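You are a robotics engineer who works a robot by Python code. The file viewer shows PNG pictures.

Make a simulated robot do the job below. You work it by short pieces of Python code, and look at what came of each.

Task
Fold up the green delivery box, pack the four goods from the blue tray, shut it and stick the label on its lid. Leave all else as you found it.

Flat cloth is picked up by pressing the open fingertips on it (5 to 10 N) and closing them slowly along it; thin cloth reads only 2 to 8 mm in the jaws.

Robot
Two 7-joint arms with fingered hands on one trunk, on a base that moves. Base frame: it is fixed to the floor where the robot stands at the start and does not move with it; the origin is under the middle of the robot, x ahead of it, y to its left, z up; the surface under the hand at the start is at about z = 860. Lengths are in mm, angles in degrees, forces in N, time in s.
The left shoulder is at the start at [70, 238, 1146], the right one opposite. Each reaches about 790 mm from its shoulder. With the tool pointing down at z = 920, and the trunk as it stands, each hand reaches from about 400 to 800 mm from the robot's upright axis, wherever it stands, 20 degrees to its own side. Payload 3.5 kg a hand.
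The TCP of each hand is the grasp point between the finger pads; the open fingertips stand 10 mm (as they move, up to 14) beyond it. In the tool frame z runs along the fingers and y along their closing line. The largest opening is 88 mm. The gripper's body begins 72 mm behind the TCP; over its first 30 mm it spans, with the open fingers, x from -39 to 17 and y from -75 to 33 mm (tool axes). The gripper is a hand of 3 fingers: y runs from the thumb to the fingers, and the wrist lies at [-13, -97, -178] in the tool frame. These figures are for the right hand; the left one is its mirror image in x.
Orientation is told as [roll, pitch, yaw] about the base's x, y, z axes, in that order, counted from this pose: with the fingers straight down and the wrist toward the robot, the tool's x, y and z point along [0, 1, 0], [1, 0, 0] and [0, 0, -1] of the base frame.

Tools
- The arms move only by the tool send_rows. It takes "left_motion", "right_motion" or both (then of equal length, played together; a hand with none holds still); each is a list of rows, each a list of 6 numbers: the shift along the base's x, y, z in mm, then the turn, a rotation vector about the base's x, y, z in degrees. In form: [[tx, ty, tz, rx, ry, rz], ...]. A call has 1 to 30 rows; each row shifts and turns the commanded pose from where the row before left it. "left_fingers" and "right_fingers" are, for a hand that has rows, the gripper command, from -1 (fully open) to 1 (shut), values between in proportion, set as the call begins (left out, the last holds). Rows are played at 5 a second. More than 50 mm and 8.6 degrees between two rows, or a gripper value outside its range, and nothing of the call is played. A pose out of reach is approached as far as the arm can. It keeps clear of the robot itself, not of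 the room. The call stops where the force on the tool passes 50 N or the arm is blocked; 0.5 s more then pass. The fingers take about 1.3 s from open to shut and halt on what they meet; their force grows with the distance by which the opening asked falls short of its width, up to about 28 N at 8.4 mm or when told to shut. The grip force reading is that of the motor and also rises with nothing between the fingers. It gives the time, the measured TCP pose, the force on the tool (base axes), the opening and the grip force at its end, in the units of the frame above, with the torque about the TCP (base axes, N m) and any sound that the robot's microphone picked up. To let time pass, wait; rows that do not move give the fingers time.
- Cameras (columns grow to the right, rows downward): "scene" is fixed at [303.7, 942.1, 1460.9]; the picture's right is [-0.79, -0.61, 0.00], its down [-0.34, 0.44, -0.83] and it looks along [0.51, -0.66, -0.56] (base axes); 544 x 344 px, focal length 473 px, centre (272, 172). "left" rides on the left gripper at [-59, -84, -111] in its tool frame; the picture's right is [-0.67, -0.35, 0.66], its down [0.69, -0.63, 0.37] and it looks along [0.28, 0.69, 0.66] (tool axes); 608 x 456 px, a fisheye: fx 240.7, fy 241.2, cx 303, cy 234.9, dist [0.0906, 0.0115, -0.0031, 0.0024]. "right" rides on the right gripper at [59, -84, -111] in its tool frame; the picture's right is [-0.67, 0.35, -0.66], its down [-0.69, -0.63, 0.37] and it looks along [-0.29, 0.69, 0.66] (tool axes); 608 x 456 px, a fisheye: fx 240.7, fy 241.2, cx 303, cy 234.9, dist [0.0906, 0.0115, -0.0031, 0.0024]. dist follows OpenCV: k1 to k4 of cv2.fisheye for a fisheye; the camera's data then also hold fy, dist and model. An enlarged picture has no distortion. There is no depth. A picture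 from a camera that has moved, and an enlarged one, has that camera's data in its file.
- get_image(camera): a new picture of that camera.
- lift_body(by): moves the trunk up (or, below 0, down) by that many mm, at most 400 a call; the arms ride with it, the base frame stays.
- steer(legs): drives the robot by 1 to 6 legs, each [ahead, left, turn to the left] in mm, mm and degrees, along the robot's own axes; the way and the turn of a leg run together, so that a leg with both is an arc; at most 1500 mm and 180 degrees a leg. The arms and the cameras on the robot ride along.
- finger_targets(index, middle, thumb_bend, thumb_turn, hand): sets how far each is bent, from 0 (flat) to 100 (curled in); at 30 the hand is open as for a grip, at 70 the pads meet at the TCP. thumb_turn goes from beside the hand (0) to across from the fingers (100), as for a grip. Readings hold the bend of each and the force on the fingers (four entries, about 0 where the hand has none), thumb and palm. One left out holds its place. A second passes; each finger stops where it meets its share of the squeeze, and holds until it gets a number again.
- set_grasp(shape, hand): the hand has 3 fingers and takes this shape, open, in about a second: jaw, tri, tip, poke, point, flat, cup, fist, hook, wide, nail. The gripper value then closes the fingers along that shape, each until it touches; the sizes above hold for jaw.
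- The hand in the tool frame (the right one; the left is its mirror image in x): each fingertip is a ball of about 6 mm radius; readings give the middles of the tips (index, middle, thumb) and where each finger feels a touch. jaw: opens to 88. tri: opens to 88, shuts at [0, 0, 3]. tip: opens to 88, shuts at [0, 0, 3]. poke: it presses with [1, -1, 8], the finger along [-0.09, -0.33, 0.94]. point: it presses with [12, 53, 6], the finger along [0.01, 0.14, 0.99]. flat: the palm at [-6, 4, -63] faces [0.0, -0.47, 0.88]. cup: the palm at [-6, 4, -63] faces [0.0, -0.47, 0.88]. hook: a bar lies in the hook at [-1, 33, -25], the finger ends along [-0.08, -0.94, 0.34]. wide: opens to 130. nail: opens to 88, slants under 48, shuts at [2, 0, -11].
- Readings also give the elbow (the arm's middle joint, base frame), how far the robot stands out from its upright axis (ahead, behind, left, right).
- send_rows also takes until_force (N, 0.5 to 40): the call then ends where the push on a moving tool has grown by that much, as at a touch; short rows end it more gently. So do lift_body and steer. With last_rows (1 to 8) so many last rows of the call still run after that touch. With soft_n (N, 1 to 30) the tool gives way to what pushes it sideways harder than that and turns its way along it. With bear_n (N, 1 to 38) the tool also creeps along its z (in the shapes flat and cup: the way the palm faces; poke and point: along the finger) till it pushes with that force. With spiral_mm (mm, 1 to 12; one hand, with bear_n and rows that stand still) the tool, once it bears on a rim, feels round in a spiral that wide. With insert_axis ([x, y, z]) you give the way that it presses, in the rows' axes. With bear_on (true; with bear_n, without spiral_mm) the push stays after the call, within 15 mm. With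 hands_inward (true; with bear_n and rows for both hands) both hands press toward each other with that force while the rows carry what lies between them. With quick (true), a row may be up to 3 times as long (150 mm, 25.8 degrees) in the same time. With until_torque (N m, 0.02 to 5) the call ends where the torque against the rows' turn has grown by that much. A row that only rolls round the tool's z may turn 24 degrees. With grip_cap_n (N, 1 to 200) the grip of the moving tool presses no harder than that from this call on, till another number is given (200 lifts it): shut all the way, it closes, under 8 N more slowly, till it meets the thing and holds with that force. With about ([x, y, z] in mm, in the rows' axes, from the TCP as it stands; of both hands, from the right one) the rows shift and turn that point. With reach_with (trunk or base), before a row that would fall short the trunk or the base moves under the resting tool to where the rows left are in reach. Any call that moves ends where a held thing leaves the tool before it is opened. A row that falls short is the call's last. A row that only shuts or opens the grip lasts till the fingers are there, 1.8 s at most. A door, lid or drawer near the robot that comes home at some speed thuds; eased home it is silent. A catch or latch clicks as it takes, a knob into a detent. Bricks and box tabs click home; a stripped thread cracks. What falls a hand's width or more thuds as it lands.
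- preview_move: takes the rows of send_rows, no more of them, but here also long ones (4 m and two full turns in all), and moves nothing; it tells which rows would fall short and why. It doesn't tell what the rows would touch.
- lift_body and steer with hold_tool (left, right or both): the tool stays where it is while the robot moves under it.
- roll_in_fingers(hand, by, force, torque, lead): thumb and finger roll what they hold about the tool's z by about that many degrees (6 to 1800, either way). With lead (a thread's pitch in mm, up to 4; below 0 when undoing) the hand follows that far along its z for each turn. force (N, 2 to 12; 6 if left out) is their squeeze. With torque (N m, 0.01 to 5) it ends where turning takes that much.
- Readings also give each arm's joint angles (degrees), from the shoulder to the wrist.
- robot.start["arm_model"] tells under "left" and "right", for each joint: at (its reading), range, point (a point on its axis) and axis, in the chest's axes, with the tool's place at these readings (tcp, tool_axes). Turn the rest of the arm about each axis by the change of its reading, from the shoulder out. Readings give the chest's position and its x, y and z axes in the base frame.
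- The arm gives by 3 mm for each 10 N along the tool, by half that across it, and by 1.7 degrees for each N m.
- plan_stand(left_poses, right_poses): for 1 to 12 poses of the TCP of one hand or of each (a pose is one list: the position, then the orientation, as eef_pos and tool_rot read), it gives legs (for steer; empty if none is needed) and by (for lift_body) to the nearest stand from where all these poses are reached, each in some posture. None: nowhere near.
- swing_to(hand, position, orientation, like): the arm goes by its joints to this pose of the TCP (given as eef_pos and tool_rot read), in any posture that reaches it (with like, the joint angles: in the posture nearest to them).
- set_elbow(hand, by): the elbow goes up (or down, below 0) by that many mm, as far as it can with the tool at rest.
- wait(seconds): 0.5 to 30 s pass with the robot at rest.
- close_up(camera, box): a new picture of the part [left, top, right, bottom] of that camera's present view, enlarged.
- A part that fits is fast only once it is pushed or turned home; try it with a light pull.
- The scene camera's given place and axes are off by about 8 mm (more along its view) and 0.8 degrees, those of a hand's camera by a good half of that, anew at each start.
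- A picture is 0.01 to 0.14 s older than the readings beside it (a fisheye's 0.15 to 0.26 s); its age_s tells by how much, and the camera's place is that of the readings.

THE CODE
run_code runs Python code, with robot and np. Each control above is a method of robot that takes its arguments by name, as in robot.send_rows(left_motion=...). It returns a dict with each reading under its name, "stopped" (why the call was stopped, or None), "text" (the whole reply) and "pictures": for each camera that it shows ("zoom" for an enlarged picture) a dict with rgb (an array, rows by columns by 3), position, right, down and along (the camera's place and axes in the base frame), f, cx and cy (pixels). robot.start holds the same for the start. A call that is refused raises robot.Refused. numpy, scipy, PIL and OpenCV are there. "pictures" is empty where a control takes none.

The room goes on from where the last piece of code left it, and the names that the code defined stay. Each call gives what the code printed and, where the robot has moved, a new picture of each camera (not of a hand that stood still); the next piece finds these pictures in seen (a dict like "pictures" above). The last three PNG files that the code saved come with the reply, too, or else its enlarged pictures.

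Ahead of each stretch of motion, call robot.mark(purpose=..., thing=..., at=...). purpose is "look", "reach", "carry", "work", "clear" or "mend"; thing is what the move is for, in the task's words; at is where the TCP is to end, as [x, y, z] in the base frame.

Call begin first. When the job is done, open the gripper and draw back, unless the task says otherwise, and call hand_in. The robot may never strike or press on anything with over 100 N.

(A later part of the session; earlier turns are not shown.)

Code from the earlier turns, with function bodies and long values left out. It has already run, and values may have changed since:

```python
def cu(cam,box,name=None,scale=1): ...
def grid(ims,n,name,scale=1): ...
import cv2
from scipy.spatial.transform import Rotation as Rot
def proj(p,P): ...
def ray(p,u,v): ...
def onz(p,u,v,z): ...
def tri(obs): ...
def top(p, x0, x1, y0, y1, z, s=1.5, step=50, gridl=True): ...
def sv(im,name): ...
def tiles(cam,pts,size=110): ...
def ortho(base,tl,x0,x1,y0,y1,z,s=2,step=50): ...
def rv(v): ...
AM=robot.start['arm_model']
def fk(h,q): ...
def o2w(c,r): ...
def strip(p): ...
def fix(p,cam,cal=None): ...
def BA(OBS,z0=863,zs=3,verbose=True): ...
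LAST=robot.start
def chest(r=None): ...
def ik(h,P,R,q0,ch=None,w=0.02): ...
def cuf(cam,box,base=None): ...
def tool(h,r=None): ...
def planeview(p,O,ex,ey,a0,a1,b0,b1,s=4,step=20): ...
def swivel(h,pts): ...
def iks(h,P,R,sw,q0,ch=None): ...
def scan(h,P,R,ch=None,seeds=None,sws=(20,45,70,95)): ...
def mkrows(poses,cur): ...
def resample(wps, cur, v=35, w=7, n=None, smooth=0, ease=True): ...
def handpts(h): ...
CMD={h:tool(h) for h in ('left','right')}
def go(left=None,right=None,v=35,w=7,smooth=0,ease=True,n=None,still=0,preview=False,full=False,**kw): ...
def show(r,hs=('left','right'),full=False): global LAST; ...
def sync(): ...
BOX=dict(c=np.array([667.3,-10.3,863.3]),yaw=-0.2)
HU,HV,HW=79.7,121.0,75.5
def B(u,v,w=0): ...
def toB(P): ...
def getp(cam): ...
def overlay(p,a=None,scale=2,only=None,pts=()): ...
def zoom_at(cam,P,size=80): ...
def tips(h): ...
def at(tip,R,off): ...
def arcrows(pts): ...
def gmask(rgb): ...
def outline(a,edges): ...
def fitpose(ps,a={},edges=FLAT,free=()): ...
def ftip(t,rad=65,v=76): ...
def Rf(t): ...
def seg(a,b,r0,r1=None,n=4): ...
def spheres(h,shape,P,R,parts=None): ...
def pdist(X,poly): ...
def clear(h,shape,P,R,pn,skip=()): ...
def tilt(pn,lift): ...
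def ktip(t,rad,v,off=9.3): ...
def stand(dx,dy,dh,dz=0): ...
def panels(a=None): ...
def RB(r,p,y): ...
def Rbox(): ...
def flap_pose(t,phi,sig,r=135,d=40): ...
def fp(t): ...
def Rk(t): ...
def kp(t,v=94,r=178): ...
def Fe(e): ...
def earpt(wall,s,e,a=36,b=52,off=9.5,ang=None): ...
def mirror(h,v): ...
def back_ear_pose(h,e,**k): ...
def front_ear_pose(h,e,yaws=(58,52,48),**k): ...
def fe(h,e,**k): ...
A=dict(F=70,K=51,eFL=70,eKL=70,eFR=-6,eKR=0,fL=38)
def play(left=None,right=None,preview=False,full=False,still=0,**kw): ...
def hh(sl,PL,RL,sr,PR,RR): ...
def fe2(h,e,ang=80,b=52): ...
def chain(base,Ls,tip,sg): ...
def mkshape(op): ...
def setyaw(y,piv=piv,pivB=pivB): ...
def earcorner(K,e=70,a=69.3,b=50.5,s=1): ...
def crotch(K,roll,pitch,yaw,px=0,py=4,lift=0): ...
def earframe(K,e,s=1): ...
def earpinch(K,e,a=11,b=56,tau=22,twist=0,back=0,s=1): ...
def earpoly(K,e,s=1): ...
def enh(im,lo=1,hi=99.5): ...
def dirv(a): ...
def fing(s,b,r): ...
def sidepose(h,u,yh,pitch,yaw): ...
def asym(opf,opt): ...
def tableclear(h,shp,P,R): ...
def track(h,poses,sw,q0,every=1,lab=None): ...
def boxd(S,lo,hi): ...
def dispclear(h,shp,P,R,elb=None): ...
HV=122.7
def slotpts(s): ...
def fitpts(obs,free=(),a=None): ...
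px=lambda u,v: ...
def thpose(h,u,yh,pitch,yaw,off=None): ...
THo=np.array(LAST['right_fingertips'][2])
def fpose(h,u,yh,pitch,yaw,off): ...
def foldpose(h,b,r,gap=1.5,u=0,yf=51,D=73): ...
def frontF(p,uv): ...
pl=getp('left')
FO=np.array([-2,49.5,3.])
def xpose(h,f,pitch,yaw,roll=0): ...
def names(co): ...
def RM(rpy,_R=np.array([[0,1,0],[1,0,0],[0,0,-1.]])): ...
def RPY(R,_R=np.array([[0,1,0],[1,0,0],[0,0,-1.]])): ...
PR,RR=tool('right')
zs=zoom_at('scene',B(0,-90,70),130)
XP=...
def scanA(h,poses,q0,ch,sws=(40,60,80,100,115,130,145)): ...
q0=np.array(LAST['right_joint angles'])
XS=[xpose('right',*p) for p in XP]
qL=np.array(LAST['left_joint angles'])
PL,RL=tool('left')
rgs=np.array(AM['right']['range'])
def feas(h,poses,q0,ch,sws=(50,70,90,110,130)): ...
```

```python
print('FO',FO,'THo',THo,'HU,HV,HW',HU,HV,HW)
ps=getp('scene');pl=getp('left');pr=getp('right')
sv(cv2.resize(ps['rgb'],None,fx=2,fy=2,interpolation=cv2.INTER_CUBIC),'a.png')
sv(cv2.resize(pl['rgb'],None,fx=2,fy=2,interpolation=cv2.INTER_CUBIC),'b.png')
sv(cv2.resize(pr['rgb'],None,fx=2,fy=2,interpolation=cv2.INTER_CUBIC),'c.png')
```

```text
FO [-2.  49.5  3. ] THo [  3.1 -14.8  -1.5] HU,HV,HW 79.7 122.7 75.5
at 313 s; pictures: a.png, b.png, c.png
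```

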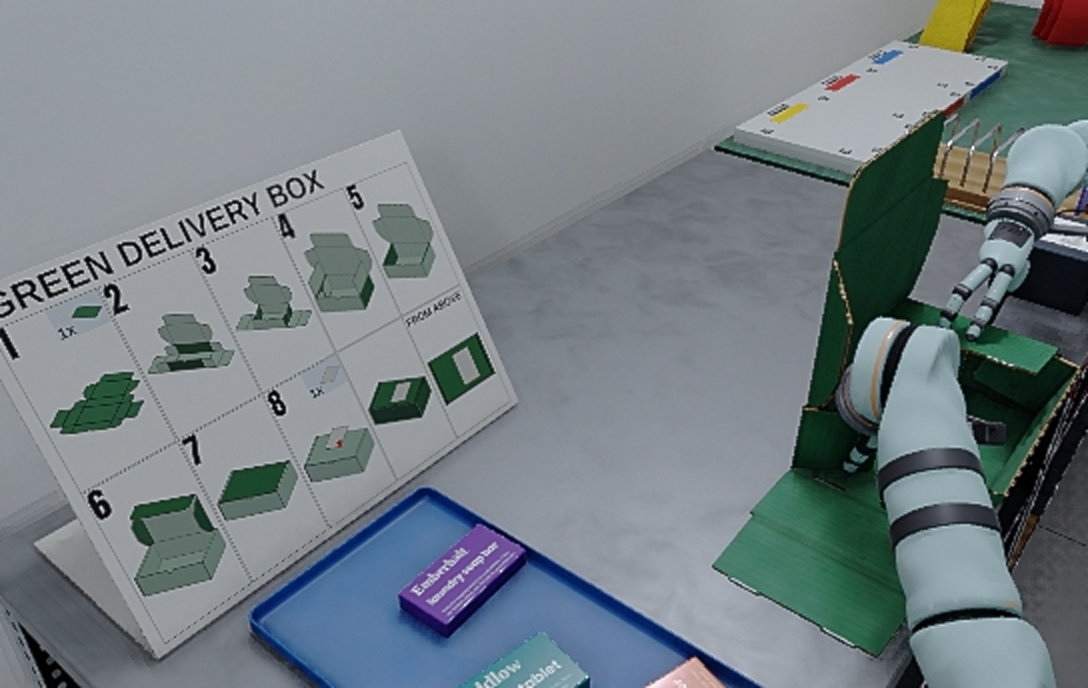

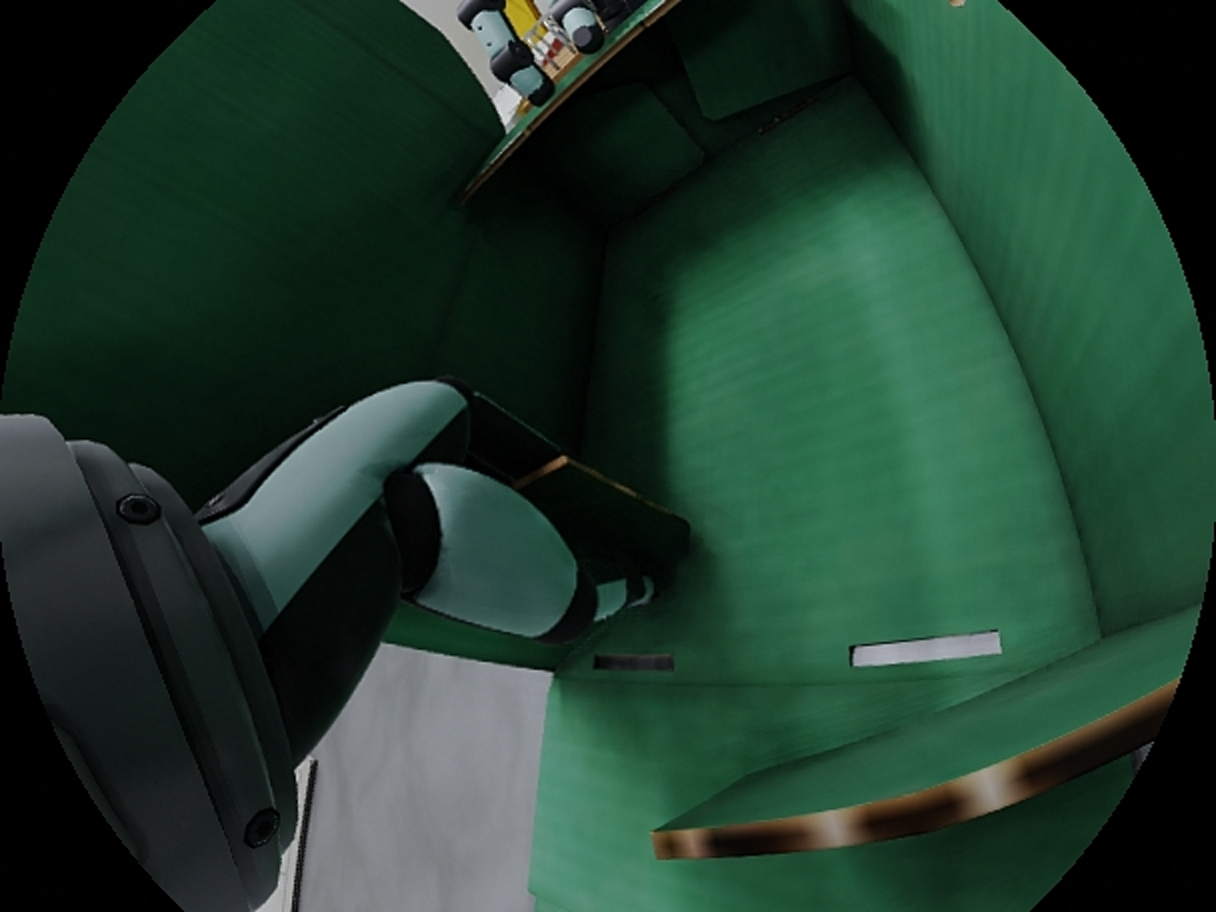

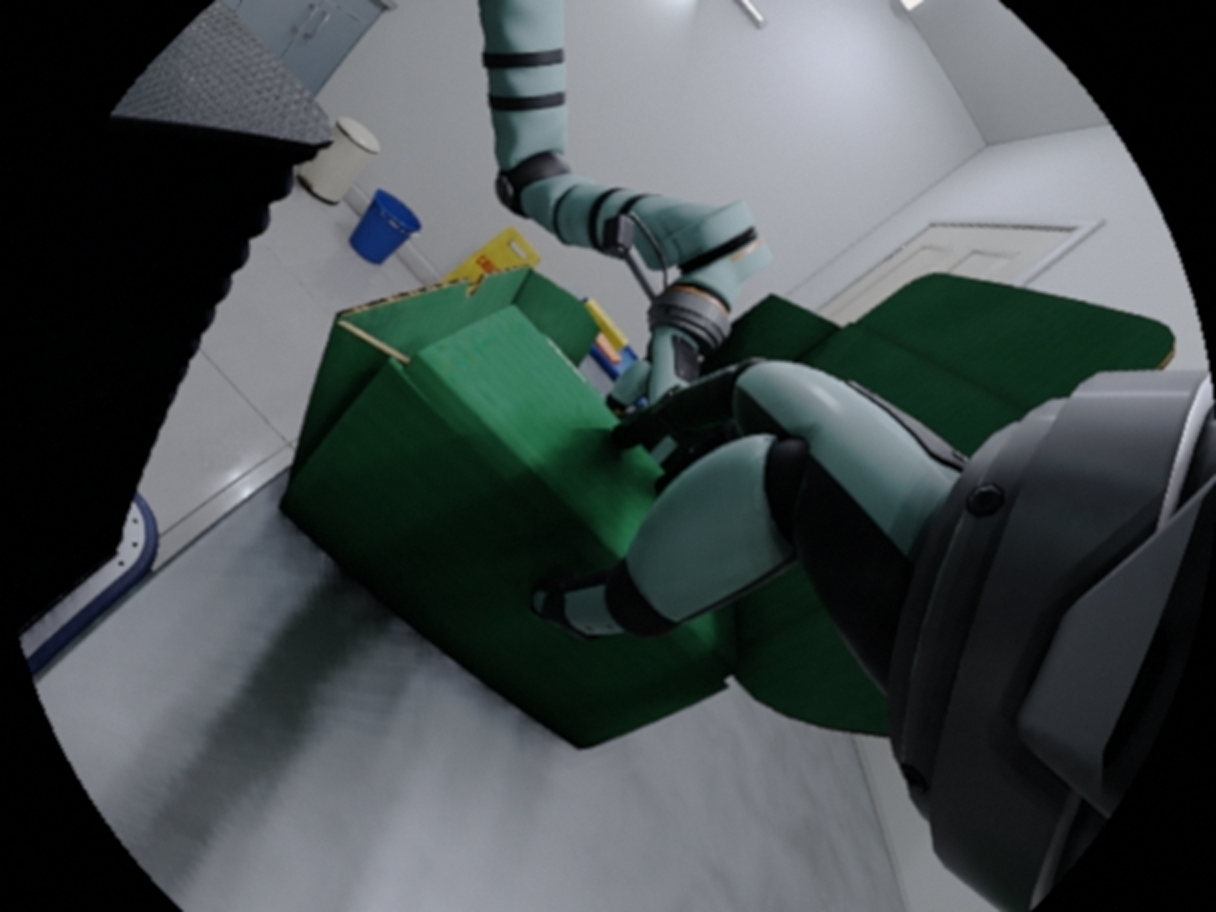

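```python
print(LAST['text'][:2500])
ch=stand(-60,180,0)
PL,RL=tool('left');ql=np.array(LAST['left_joint angles'])
for sw in (40,60,80,100,120):
    q,err,pts=iks('left',PL,RL,sw,ql,ch);print(sw,q.round(),round(err,1),pts[3].round(),round(swivel('left',pts)))
qr=np.array(LAST['right_joint angles'])
print(feas('right',[tool('right')]+[xpose('right',*x) for x in XP],qr,ch))
```

```text
clock: 313.2
left_eef_pos: [495.2, 219.3, 873.0]
left_tool_rot: [1.6, -2.5, -58.1]
left_ft_force: [1.6, 1.2, 1.1]
left_mean force: [0.18, 1.02, 0.93]
left_torque: [-0.01, 0.02, 0.03]
left_gripper_width: 0.0
left_gripper_force: 27.6
left_shape: jaw
left_bend: [71.0, 70.0, 70.0, 100.0]
left_finger forces: [16.7, 9.9, 0.1, 0.0, 27.1, 0.0]
left_fingertips: [[-5.0, 3.7, 2.6], [11.8, 4.1, 2.5], [0.4, -5.3, 2.3]]
left_touch: [[-5.7, 1.0, 2.7], [12.0, 1.2, 2.4], [1.4, -2.7, 1.4]]
left_joint angles: [43.2, 35.4, -30.6, 107.9, 80.4, -87.8, 19.6]
left_elbow: [262.9, 512.6, 956.2]
right_eef_pos: [454.6, 13.7, 936.4]
right_tool_rot: [-0.9, -22.0, 89.1]
right_ft_force: [-2.7, -1.5, 9.4]
right_mean force: [-1.95, -1.73, 9.0]
right_torque: [0.5, -0.2, 0.06]
right_gripper_width: 58.2
right_gripper_force: 4.8
right_shape: fingers
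right_bend: [29.0, 29.0, 57.0, 100.0]
right_finger forces: [0.6, 8.8, 0.0, 0.0, 0.0, 0.0]
right_fingertips: [[5.4, 52.6, 1.0], [-21.9, 50.1, 0.7], [0.0, -22.1, 3.0]]
right_touch: [[5.5, 50.0, 5.8], [-20.2, 52.9, 6.9], -]
right_joint angles: [70.0, 72.5, -72.1, 106.9, -49.8, 45.0, 94.7]
right_elbow: [262.6, -338.1, 1138.4]
right joints allow a turn about the tool's z of: [30.0, -360.0]
trunk travel left (down, up): [-224.0, 231.0]
robot x, y, heading: [0.9, 138.5, -0.0]
stands out: [530.0, 230.0, 447.0, 546.0]
chest position: [17.5, 137.6, 1145.6]
chest axes: [[0.9897, 0.0002, -0.1431], [-0.0002, 1.0, 0.0005], [0.1431, -0.0005, 0.9897]]
40 [ 63.   8. -38.  72.  66. -80.  17.] 0.0 [264. 525. 984.] 40
60 [ 71.  16. -53.  73.  74. -68.  22.] 0.0 [ 288.  551. 1023.] 60
80 [ 81.  21. -70.  73.  81. -55.  26.] 0.0 [ 306.  562. 1073.] 80
100 [ 92.  24. -88.  73.  88. -41.  28.] 0.0 [ 317.  556. 1126.] 100
120 [ 103.   22. -105.   73.   97.  -27.   27.] 0.0 [ 317.  534. 1176.] 120
[69, 64, 38, 20, 13, 17, 20, 20, 12, 3, 21, 53]
at 313 s; pictures: none, as the robot has not moved
```

```python
print(CMD['right'][0],tool('right')[0],CMD['left'][0],tool('left')[0])
P,R=tool('right')
robot.mark(purpose='mend',thing='right inner wall of the green delivery box',at=[float(v) for v in P+[0,0,3]])
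r=show(robot.send_rows(right_motion=[[0,0,3,0,0,0],[0,0,3,0,0,0],[0]*6,[0]*6]),('right',),True)
sync()
```

```text
[454.6  13.7 936.4] [454.6  13.7 936.4] [495.2 219.3 873. ] [495.2 219.3 873. ]
t 314.5 stopped None
  right [453.6, 15.6, 938.7] [-0.5, -21.5, 88.9] F [-0.4, -0.2, 2.7] w 62.2 gf 1.5 ff [0.0, 3.3, 0.0, 0.0, 0.1, 0.0] touch [None, [-19.0, 49.9, 7.7], None]
     q [71.1, 72.6, -72.7, 107.4, -50.5, 44.9, 96.3] elbow [260.8, -334.6, 1141.8] fingers bend [25.0, 31.0, 48.0, 100.0] tips [[6.0, 55.7, 0.6], [-21.6, 48.2, 1.6], [0.0, -22.1, 3.0]]
   base [0.9, 138.5, -0.0] chest [19.3, 138.6, 1146.7] [-224.0, 231.0]
at 314 s; pictures: scene, right
```

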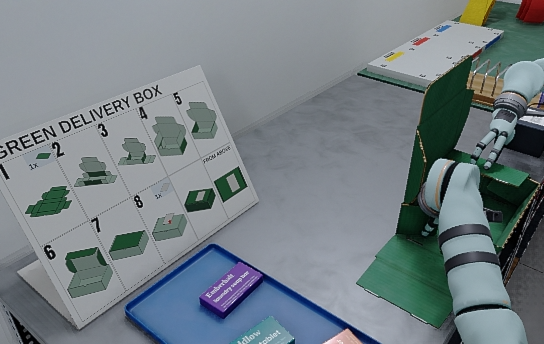

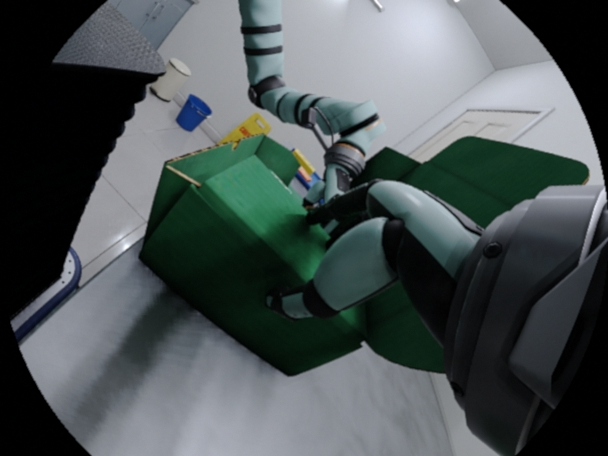

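```python
r=show(robot.steer(legs=[[-60,180,0]],hold_tool='both'),('left','right'),True)
sync()
ps=getp('scene');pl=getp('left');pr=getp('right')
A=dict(F=73,K=91,L=0,eFL=72,eFR=90,eKL=128,eKR=90,sR=90,iR=86,fL=38)
sv(overlay(ps,A),'a.png');sv(overlay(pl,A),'b.png');sv(overlay(pr,A),'c.png')
```

```text
t 318.9 stopped None
  left [496.3, 218.0, 874.1] [1.7, -2.4, -58.0] F [-0.7, 0.6, 2.7] w 0.0 gf 27.9 ff [16.6, 10.1, 0.1, 0.0, 27.5, 0.1] touch [[-4.8, 0.4, 2.6], [11.8, 1.5, 3.0], [1.2, -2.0, 2.3]]
     q [63.9, 9.5, -40.2, 74.1, 67.2, -79.2, 19.6] elbow [271.2, 528.8, 990.3] jaw bend [71.0, 70.0, 70.0, 100.0] tips [[-5.0, 3.7, 2.6], [11.8, 4.1, 2.5], [1.2, -5.0, 1.7]]
  right [454.6, 13.0, 937.7] [-0.4, -21.4, 89.0] F [-0.4, -0.8, 2.7] w 56.4 gf 0.8 ff [0.1, 2.0, 0.1, 0.1, 0.1, 0.1] touch [None, [-20.1, 49.3, 9.3], None]
     q [66.7, 76.4, -69.3, 74.4, -49.5, 83.9, 59.6] elbow [181.1, -169.6, 1139.9] fingers bend [31.0, 32.0, 48.0, 100.0] tips [[4.6, 49.5, 1.7], [-22.3, 47.2, 1.8], [0.0, -22.1, 3.0]]
   base [-55.5, 319.5, 0.3] chest [-41.8, 316.1, 1146.0] [-224.0, 231.0]
at 319 s; pictures: scene, right, a.png, b.png, c.png
```

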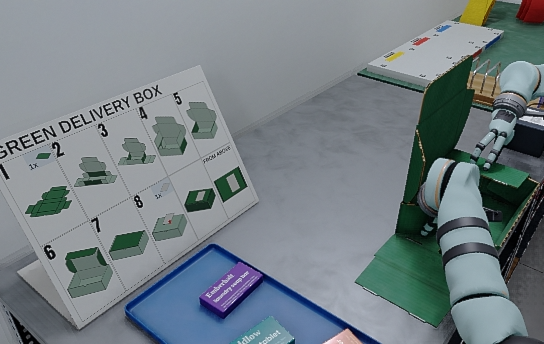

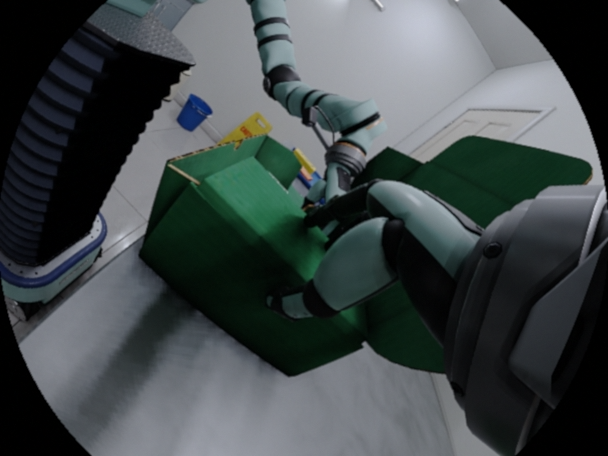

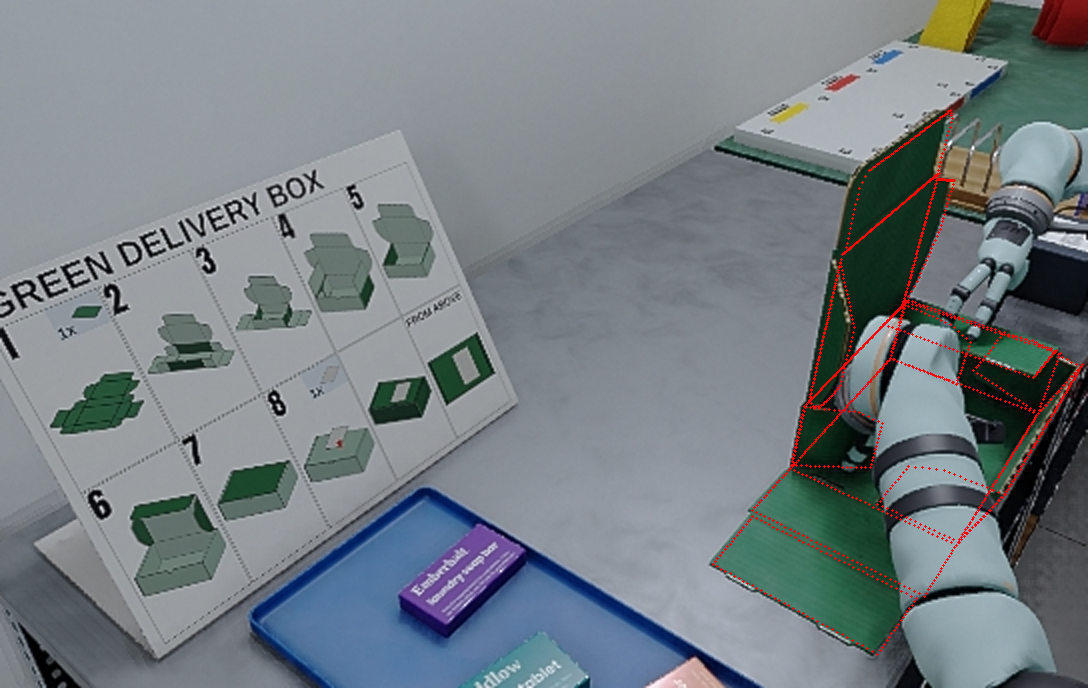

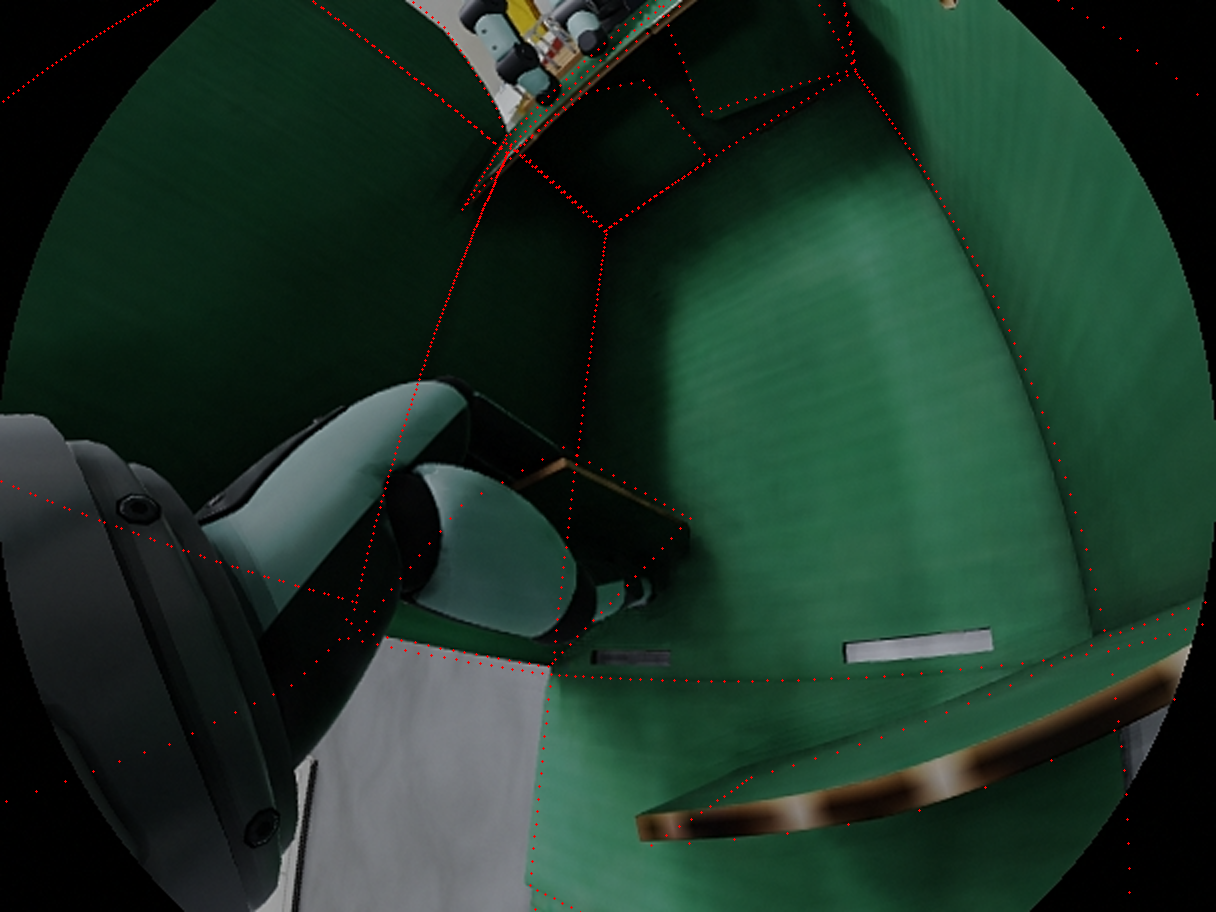

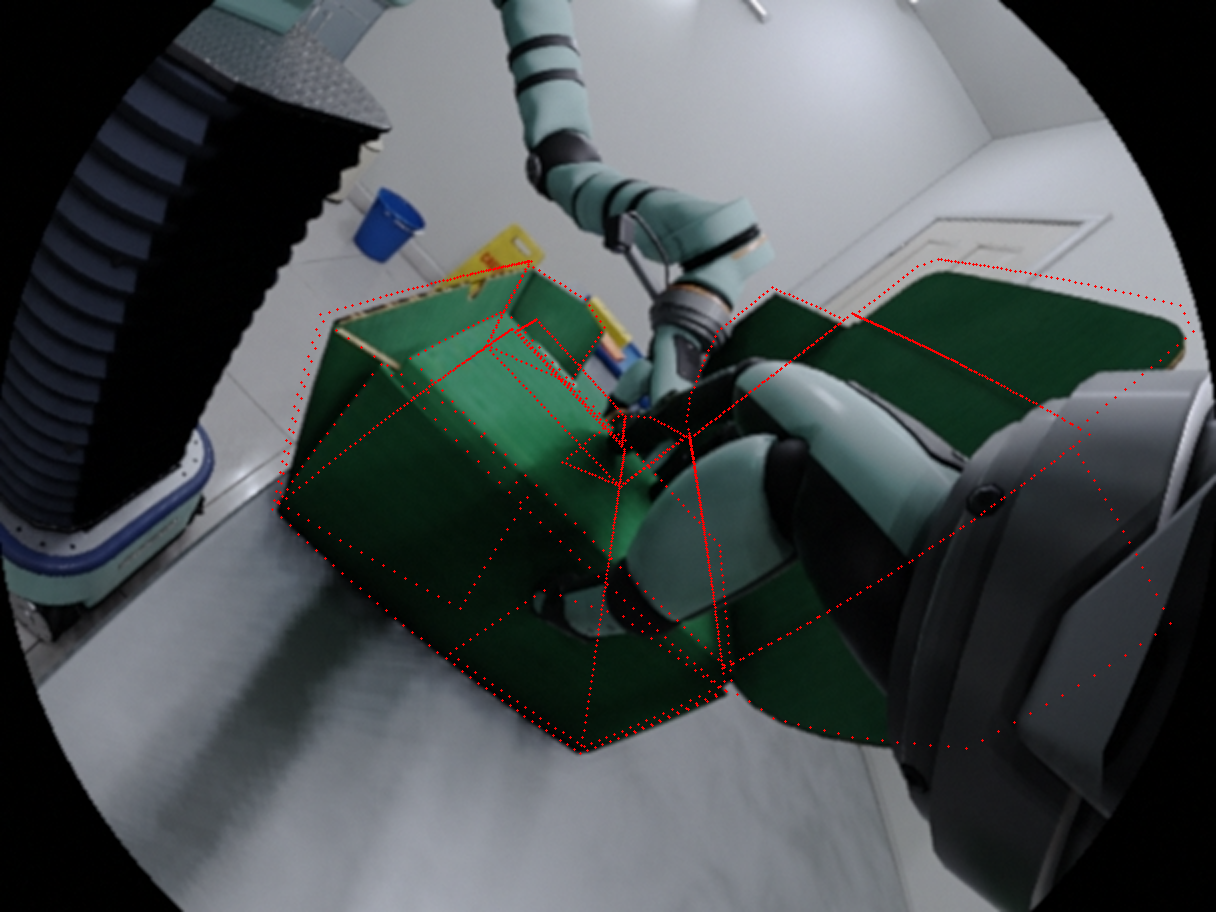

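```python
obs=[(pr,lambda a:B(-80.5,-124,-2),px(279,510)),(pr,lambda a:B(80.5,-124,-2),px(583,749)),
     (ps,lambda a:B(73.3,278.7,0),px(713,567)),(ps,lambda a:B(-73.3,278.7,0),px(877,653)),
     (pl,lambda a:B(-25.5,114,0),px(846,644)),(pl,lambda a:B(-59,114,0),px(991,629)),(pl,lambda a:B(59,114,0),px(592,651)),(pl,lambda a:B(25.5,114,0),px(670,650))]
fitpts(obs)
print([toB(t).round(1) for t in tips('right')],toB(tool('left')[0]))
A=dict(F=75,K=90,L=0,eFL=72,eFR=90,eKL=128,eKR=90,sR=90,iR=86,fL=38)
pn=panels(A)
for x in XP:
    P,R=xpose('right',*x);th=toB(P+R@[0,-22,3]);print(x,'thumb',th.round(),clear('right','asym',P,R,pn),'hh',hh('o0',*tool('left'),'asym',P,R))
```

```text
pose [461.23, 129.27, -0.98] res [-4.0, 2.0, -1.3, 3.8, -0.9, -1.3, -0.5, 0.6, -1.2, 0.3, 0.9, -0.6, -0.5, 1.6, 0.6, 1.9]
[array([ -9.2, -69.6,  90.8]), array([ 17.7, -71.8,  90.1]), array([  -4.6, -135.8,   63.5])] [33.5 89.3 10.8]
((-8, 66, 94), -16, 86) thumb [ -15. -134.   74.] {'idx': ('iR', 3), 'mid': ('iR', 3), 'th': ('sR', 5), 'palm': ('iR', 62), 'body': ('fR', 50)} hh 126
((-36, 67, 94), -6, 66) thumb [ -67. -131.   87.] {'idx': ('iR', 3), 'mid': ('iR', 4), 'th': ('sR', 7), 'palm': ('iR', 70), 'body': ('iR', 89)} hh 139
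((-59, 68, 94), -4, 46) thumb [-110. -118.   89.] {'idx': ('iR', 3), 'mid': ('iR', 4), 'th': ('F', 12), 'palm': ('iR', 71), 'body': ('F', 94)} hh 151
((-59, 68, 94), -26, 36) thumb [-112. -104.   63.] {'idx': ('iR', 3), 'mid': ('iR', 4), 'th': ('F', 8), 'palm': ('F', 57), 'body': ('F', 70)} hh 150
((-34, 68, 94), -26, 36) thumb [ -87. -104.   63.] {'idx': ('iR', 3), 'mid': ('iR', 4), 'th': ('F', -8), 'palm': ('iR', 50), 'body': ('F', 58)} hh 136
((-33, 63, 70), -12, 39) thumb [ -89. -105.   55.] {'idx': ('iR', -7), 'mid': ('iR', -8), 'th': ('F', -8), 'palm': ('iR', 40), 'body': ('F', 55)} hh 131
((-32, 64, 55), -3, 39) thumb [ -89. -107.   51.] {'idx': ('iR', -7), 'mid': ('iR', -8), 'th': ('F', -7), 'palm': ('iR', 32), 'body': ('iR', 51)} hh 130
((-27, 73, 47), 0, 31) thumb [ -89. -108.   47.] {'idx': ('iR', -9), 'mid': ('iR', -7), 'th': ('F', -9), 'palm': ('iR', 25), 'body': ('iR', 48)} hh 135
((-26, 84, 40), 2, 21) thumb [ -93. -108.   42.] {'idx': ('iR', -8), 'mid': ('iR', -8), 'th': ('F', -7), 'palm': ('iR', 20), 'body': ('iR', 45)} hh 143
((-48, 85, 40), 2, 42) thumb [-102. -131.   42.] {'idx': ('iR', -8), 'mid': ('iR', -8), 'th': ('F', 7), 'palm': ('iR', 21), 'body': ('F', 52)} hh 157
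((-48, 86, 39), 2, 90) thumb [ -50. -157.   41.] {'idx': ('iR', -8), 'mid': ('iR', -9), 'th': ('sR', 28), 'palm': ('iR', 21), 'body': ('eFR', 58)} hh 155
at 319 s; pictures: none, as the robot has not moved
```

```python
robot.mark(purpose='work',thing='green delivery box (hold it down by its back ear)',at=[float(v) for v in tool('left')[0]])
r=show(robot.send_rows(left_motion=[[0]*6]*3,bear_n=14,bear_on=True,insert_axis=[0,0,-1]),('left','right'));sync()
W=[xpose('right',*x) for x in XP[:4]]
robot.mark(purpose='reach',thing='front wall of the green delivery box',at=[float(v) for v in W[-1][0]])
path=resample(W,CMD['right'],v=14,w=5,smooth=1)
print(len(path))
play(right=path,preview=True)
```

```text
t 319.8 stopped None
  left [496.4, 218.7, 871.6] [1.9, -2.6, -57.9] F [-1.2, 0.9, 13.4] w 0.0 gf 27.8 ff [17.1, 11.1, 0.0, 0.0, 30.2, 0.1] touch [[-4.3, 1.1, 2.8], [11.7, 0.3, 3.4], [1.8, -1.9, 1.8]]
  right [454.3, 13.4, 938.1] [-0.5, -21.3, 88.9] F [-0.2, -0.1, 1.1] w 56.4 gf 0.8 ff [0.0, 1.7, 0.0, 0.0, 0.1, 0.1] touch [None, [-19.4, 48.9, 9.3], None]
16
16 rows: every row is in reach
right fingertips at the last pose, as now bent (base frame): [[397.0, 69.0, 959.0], [411.0, 46.0, 957.0], [348.0, 29.0, 927.0]]
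at 320 s; pictures: scene
```

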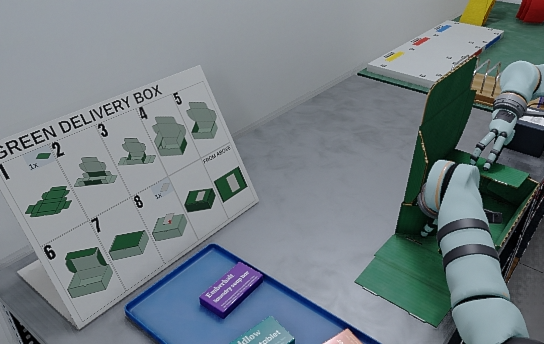

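```python
r=play(right=path,until_force=8,full=True)
print([toB(t).round(1) for t in tips('right')])
ps=getp('scene');pl=getp('left');pr=getp('right')
sv(overlay(pl,A),'b.png');sv(overlay(pr,A),'c.png')
```

```text
t 327.0 stopped None
  right [362.6, 39.5, 938.5] [0.2, -25.9, 34.9] F [1.3, -0.8, 1.7] w 56.3 gf 0.8 ff [1.4, 0.0, 0.0, 0.0, 0.1, 0.1] touch [[5.2, 47.9, 6.3], None, None]
     q [1.3, 36.3, 18.8, 132.4, -135.4, 78.3, 140.8] elbow [-5.4, -107.4, 903.7] fingers bend [30.0, 33.0, 48.0, 100.0] tips [[4.6, 49.5, 1.7], [-21.7, 45.3, 1.6], [0.0, -22.1, 3.0]]
   base [-55.5, 319.4, 0.3] chest [-42.8, 317.5, 1145.9] [-224.0, 231.0]
[array([-63.1, -61.2,  95.3]), array([-50.8, -84.7,  93.5]), array([-112.1, -102.3,   62.8])]
at 327 s; pictures: scene, right, b.png, c.png
```

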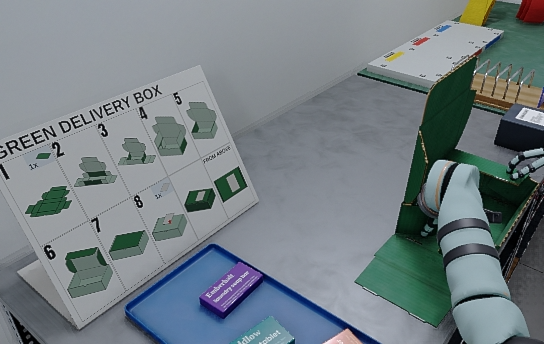

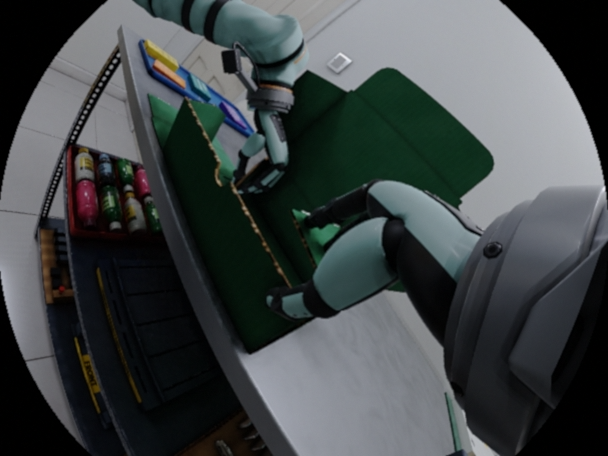

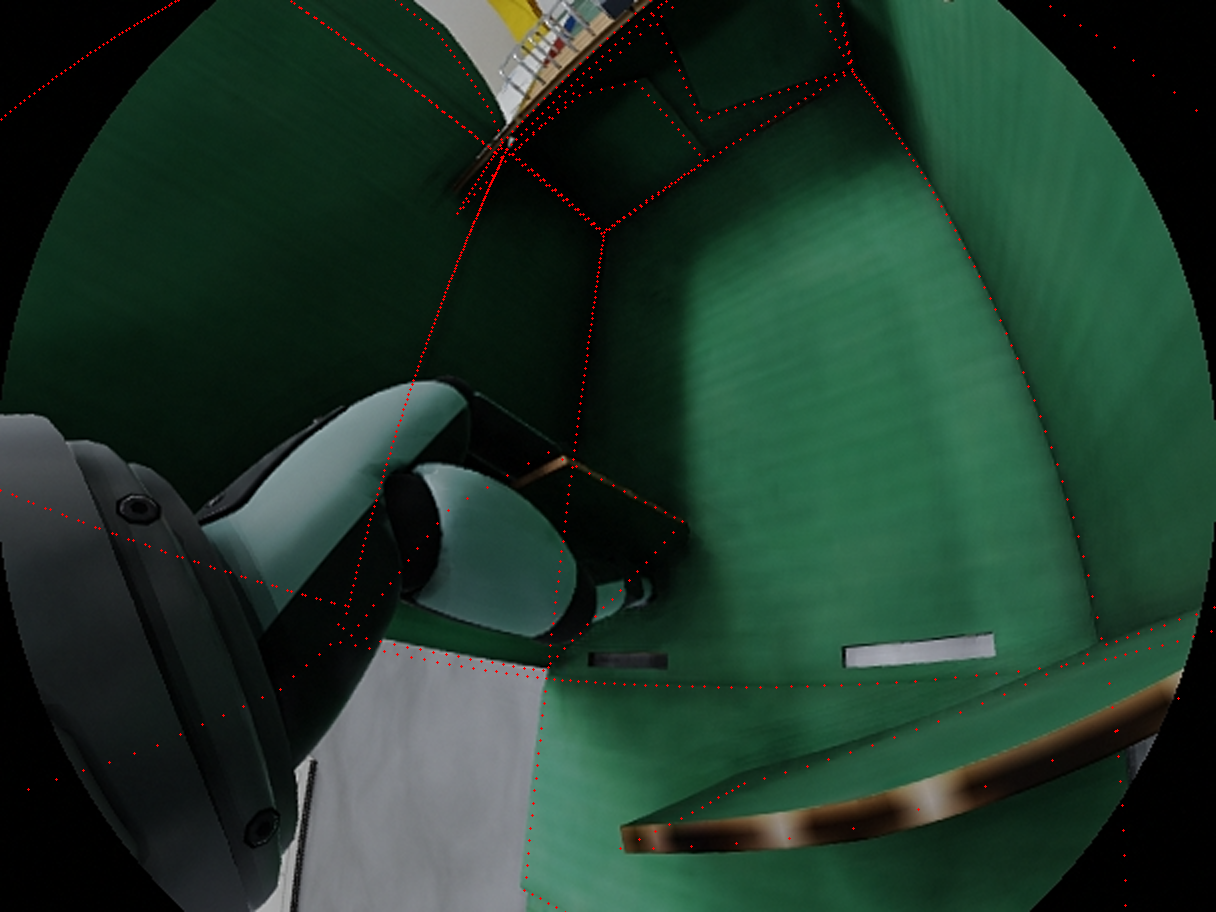

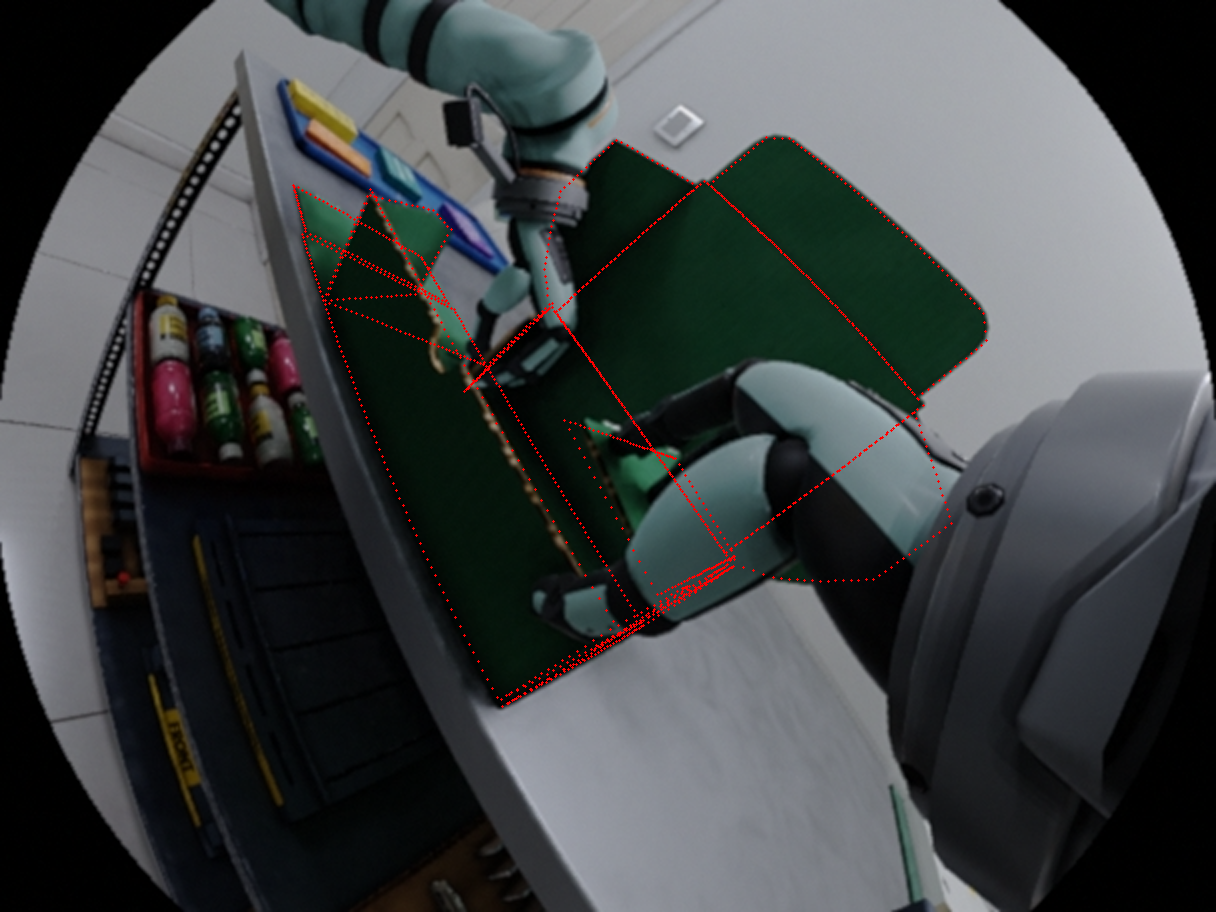

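```python
W=[xpose('right',(-35,68,94),-26,36),xpose('right',(-33,63,70),-12,39)]
robot.mark(purpose='work',thing='right inner wall of the green delivery box',at=[float(v) for v in W[-1][0]])
path=resample(W,CMD['right'],v=7,w=4,smooth=0)
print(len(path))
r=play(right=path,until_force=9,full=True)
print([toB(t).round(1) for t in tips('right')])
ps=getp('scene');pl=getp('left');pr=getp('right')
A.update(F=89,iR=105,K=91)
sv(overlay(pl,A),'b.png');sv(overlay(pr,A),'c.png')
```

```text
9
t 329.3 stopped None
  right [388.4, 39.7, 927.4] [0.2, -12.3, 38.0] F [-2.4, 0.1, 3.4] w 54.9 gf 1.7 ff [0.0, 2.7, 0.0, 0.0, 2.0, 0.0] touch [None, [-26.1, 46.4, 7.6], [-2.1, -19.7, 3.6]]
     q [12.7, 46.8, 8.9, 124.6, -140.0, 88.2, 144.1] elbow [59.0, -141.1, 941.8] fingers bend [32.0, 32.0, 48.0, 100.0] tips [[5.9, 46.8, 3.1], [-21.9, 46.6, 1.9], [1.1, -23.2, 3.0]]
   base [-55.5, 319.4, 0.3] chest [-43.2, 317.7, 1145.9] [-224.0, 231.0]
[array([-39. , -57. ,  71.1]), array([-21.8, -78.9,  72.1]), array([ -89.1, -103.8,   56.2])]
at 329 s; pictures: scene, right, b.png, c.png
```

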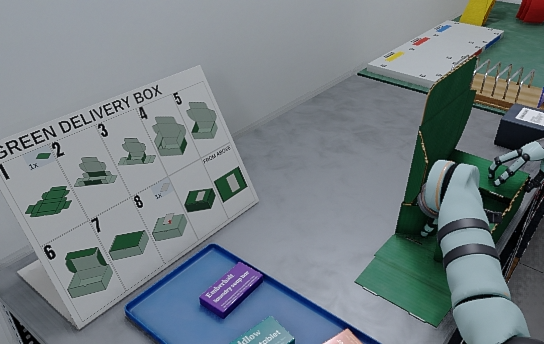

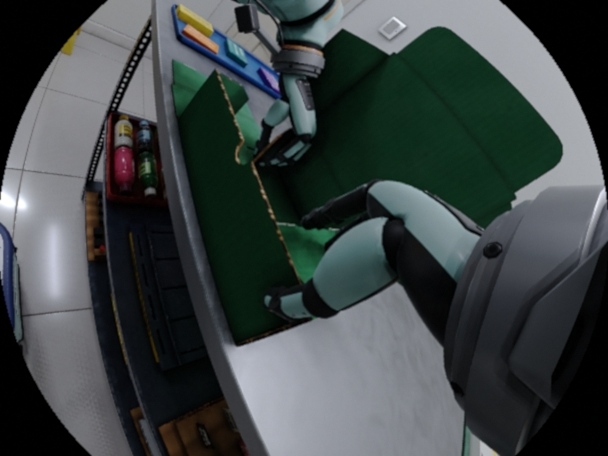

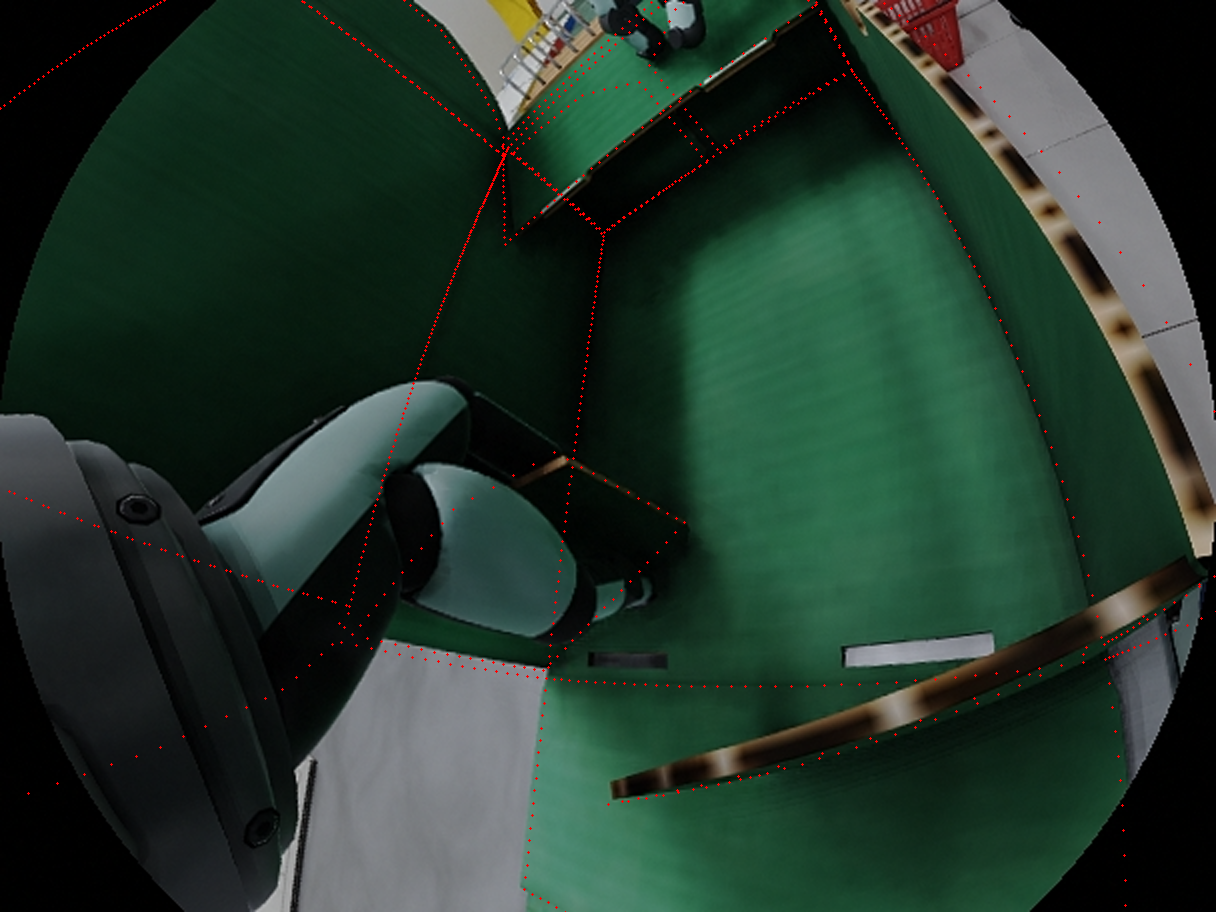

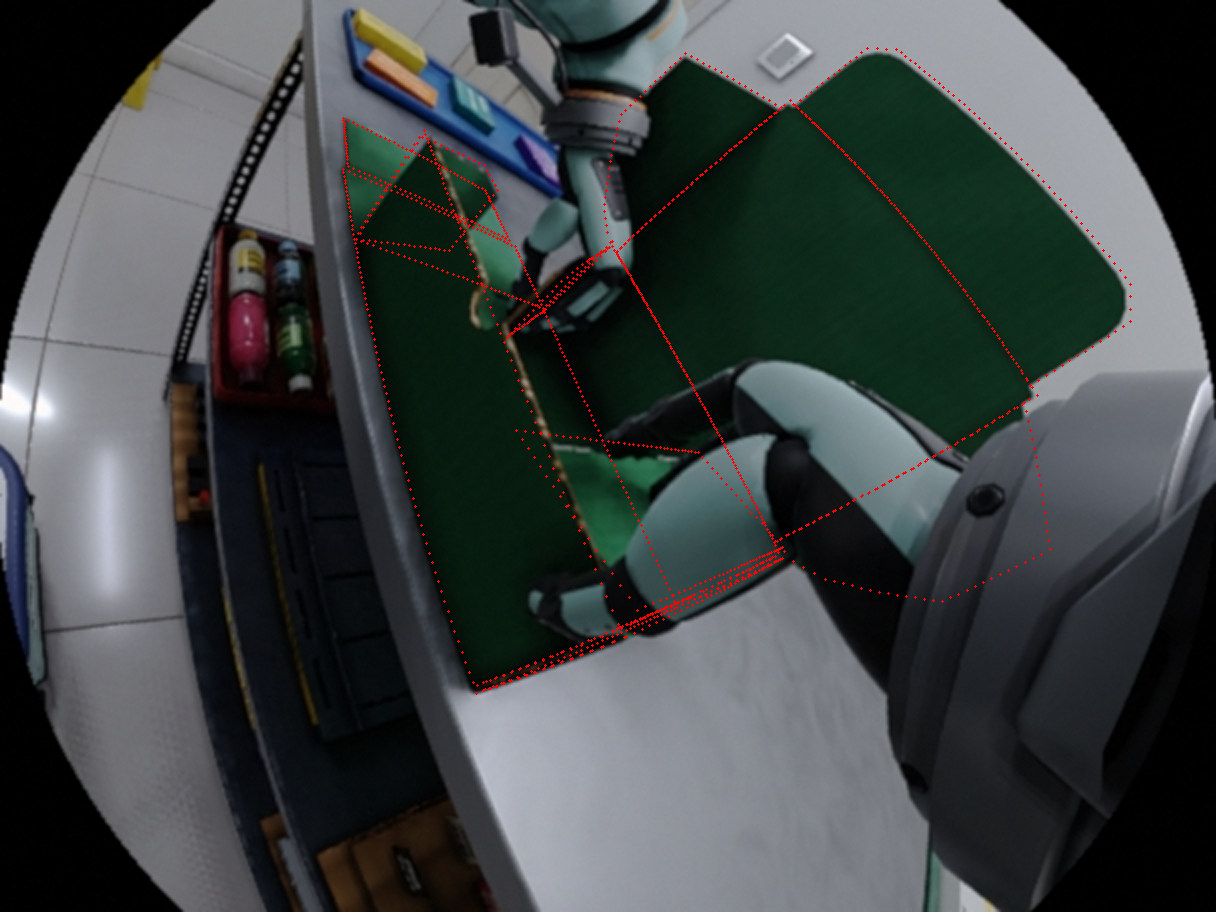

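```python
W=[xpose('right',(-31.5,67,56),-4,37),xpose('right',(-27.5,74,47),0,30)]
for P,R in W: print([toB(P+R@np.array(t)).round() for t in LAST['right_fingertips']])
robot.mark(purpose='work',thing='right inner wall of the green delivery box',at=[float(v) for v in W[-1][0]])
path=resample(W,CMD['right'],v=5,w=3,smooth=1)
print(len(path))
r=play(right=path,until_force=9,full=True)
print([toB(t).round(1) for t in tips('right')])
ps=getp('scene');pl=getp('left');pr=getp('right')
A.update(F=89,iR=140,K=91)
sv(overlay(pl,A),'b.png');sv(overlay(pr,A),'c.png')
z=zoom_at('scene',B(0,-100,50),120);sv(z['rgb'],'a.png')
```

```text
[array([-38., -62.,  56.]), array([-22., -85.,  57.]), array([ -91., -108.,   51.])]
[array([-34., -69.,  47.]), array([-20., -93.,  48.]), array([ -92., -108.,   47.])]
7
t 331.1 stopped None
  right [389.4, 36.7, 913.9] [0.1, -0.1, 29.0] F [-1.1, 1.4, 2.8] w 55.7 gf 1.4 ff [0.1, 2.1, 0.0, 0.1, 0.7, 0.1] touch [None, [-25.6, 46.1, 7.9], [-2.6, -17.0, 3.0]]
     q [19.4, 52.6, -0.4, 124.2, -151.6, 98.3, 156.8] elbow [89.4, -153.9, 968.4] fingers bend [31.0, 33.0, 48.0, 100.0] tips [[5.7, 48.0, 3.2], [-21.8, 46.8, 1.9], [0.0, -21.8, 3.7]]
   base [-55.5, 319.4, 0.3] chest [-42.6, 317.8, 1145.9] [-224.0, 231.0]
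[array([-31.5, -64.9,  47.5]), array([-18.8, -89.3,  48.7]), array([ -89.1, -104.7,   46.9])]
at 331 s; pictures: scene, right, b.png, c.png, a.png
```

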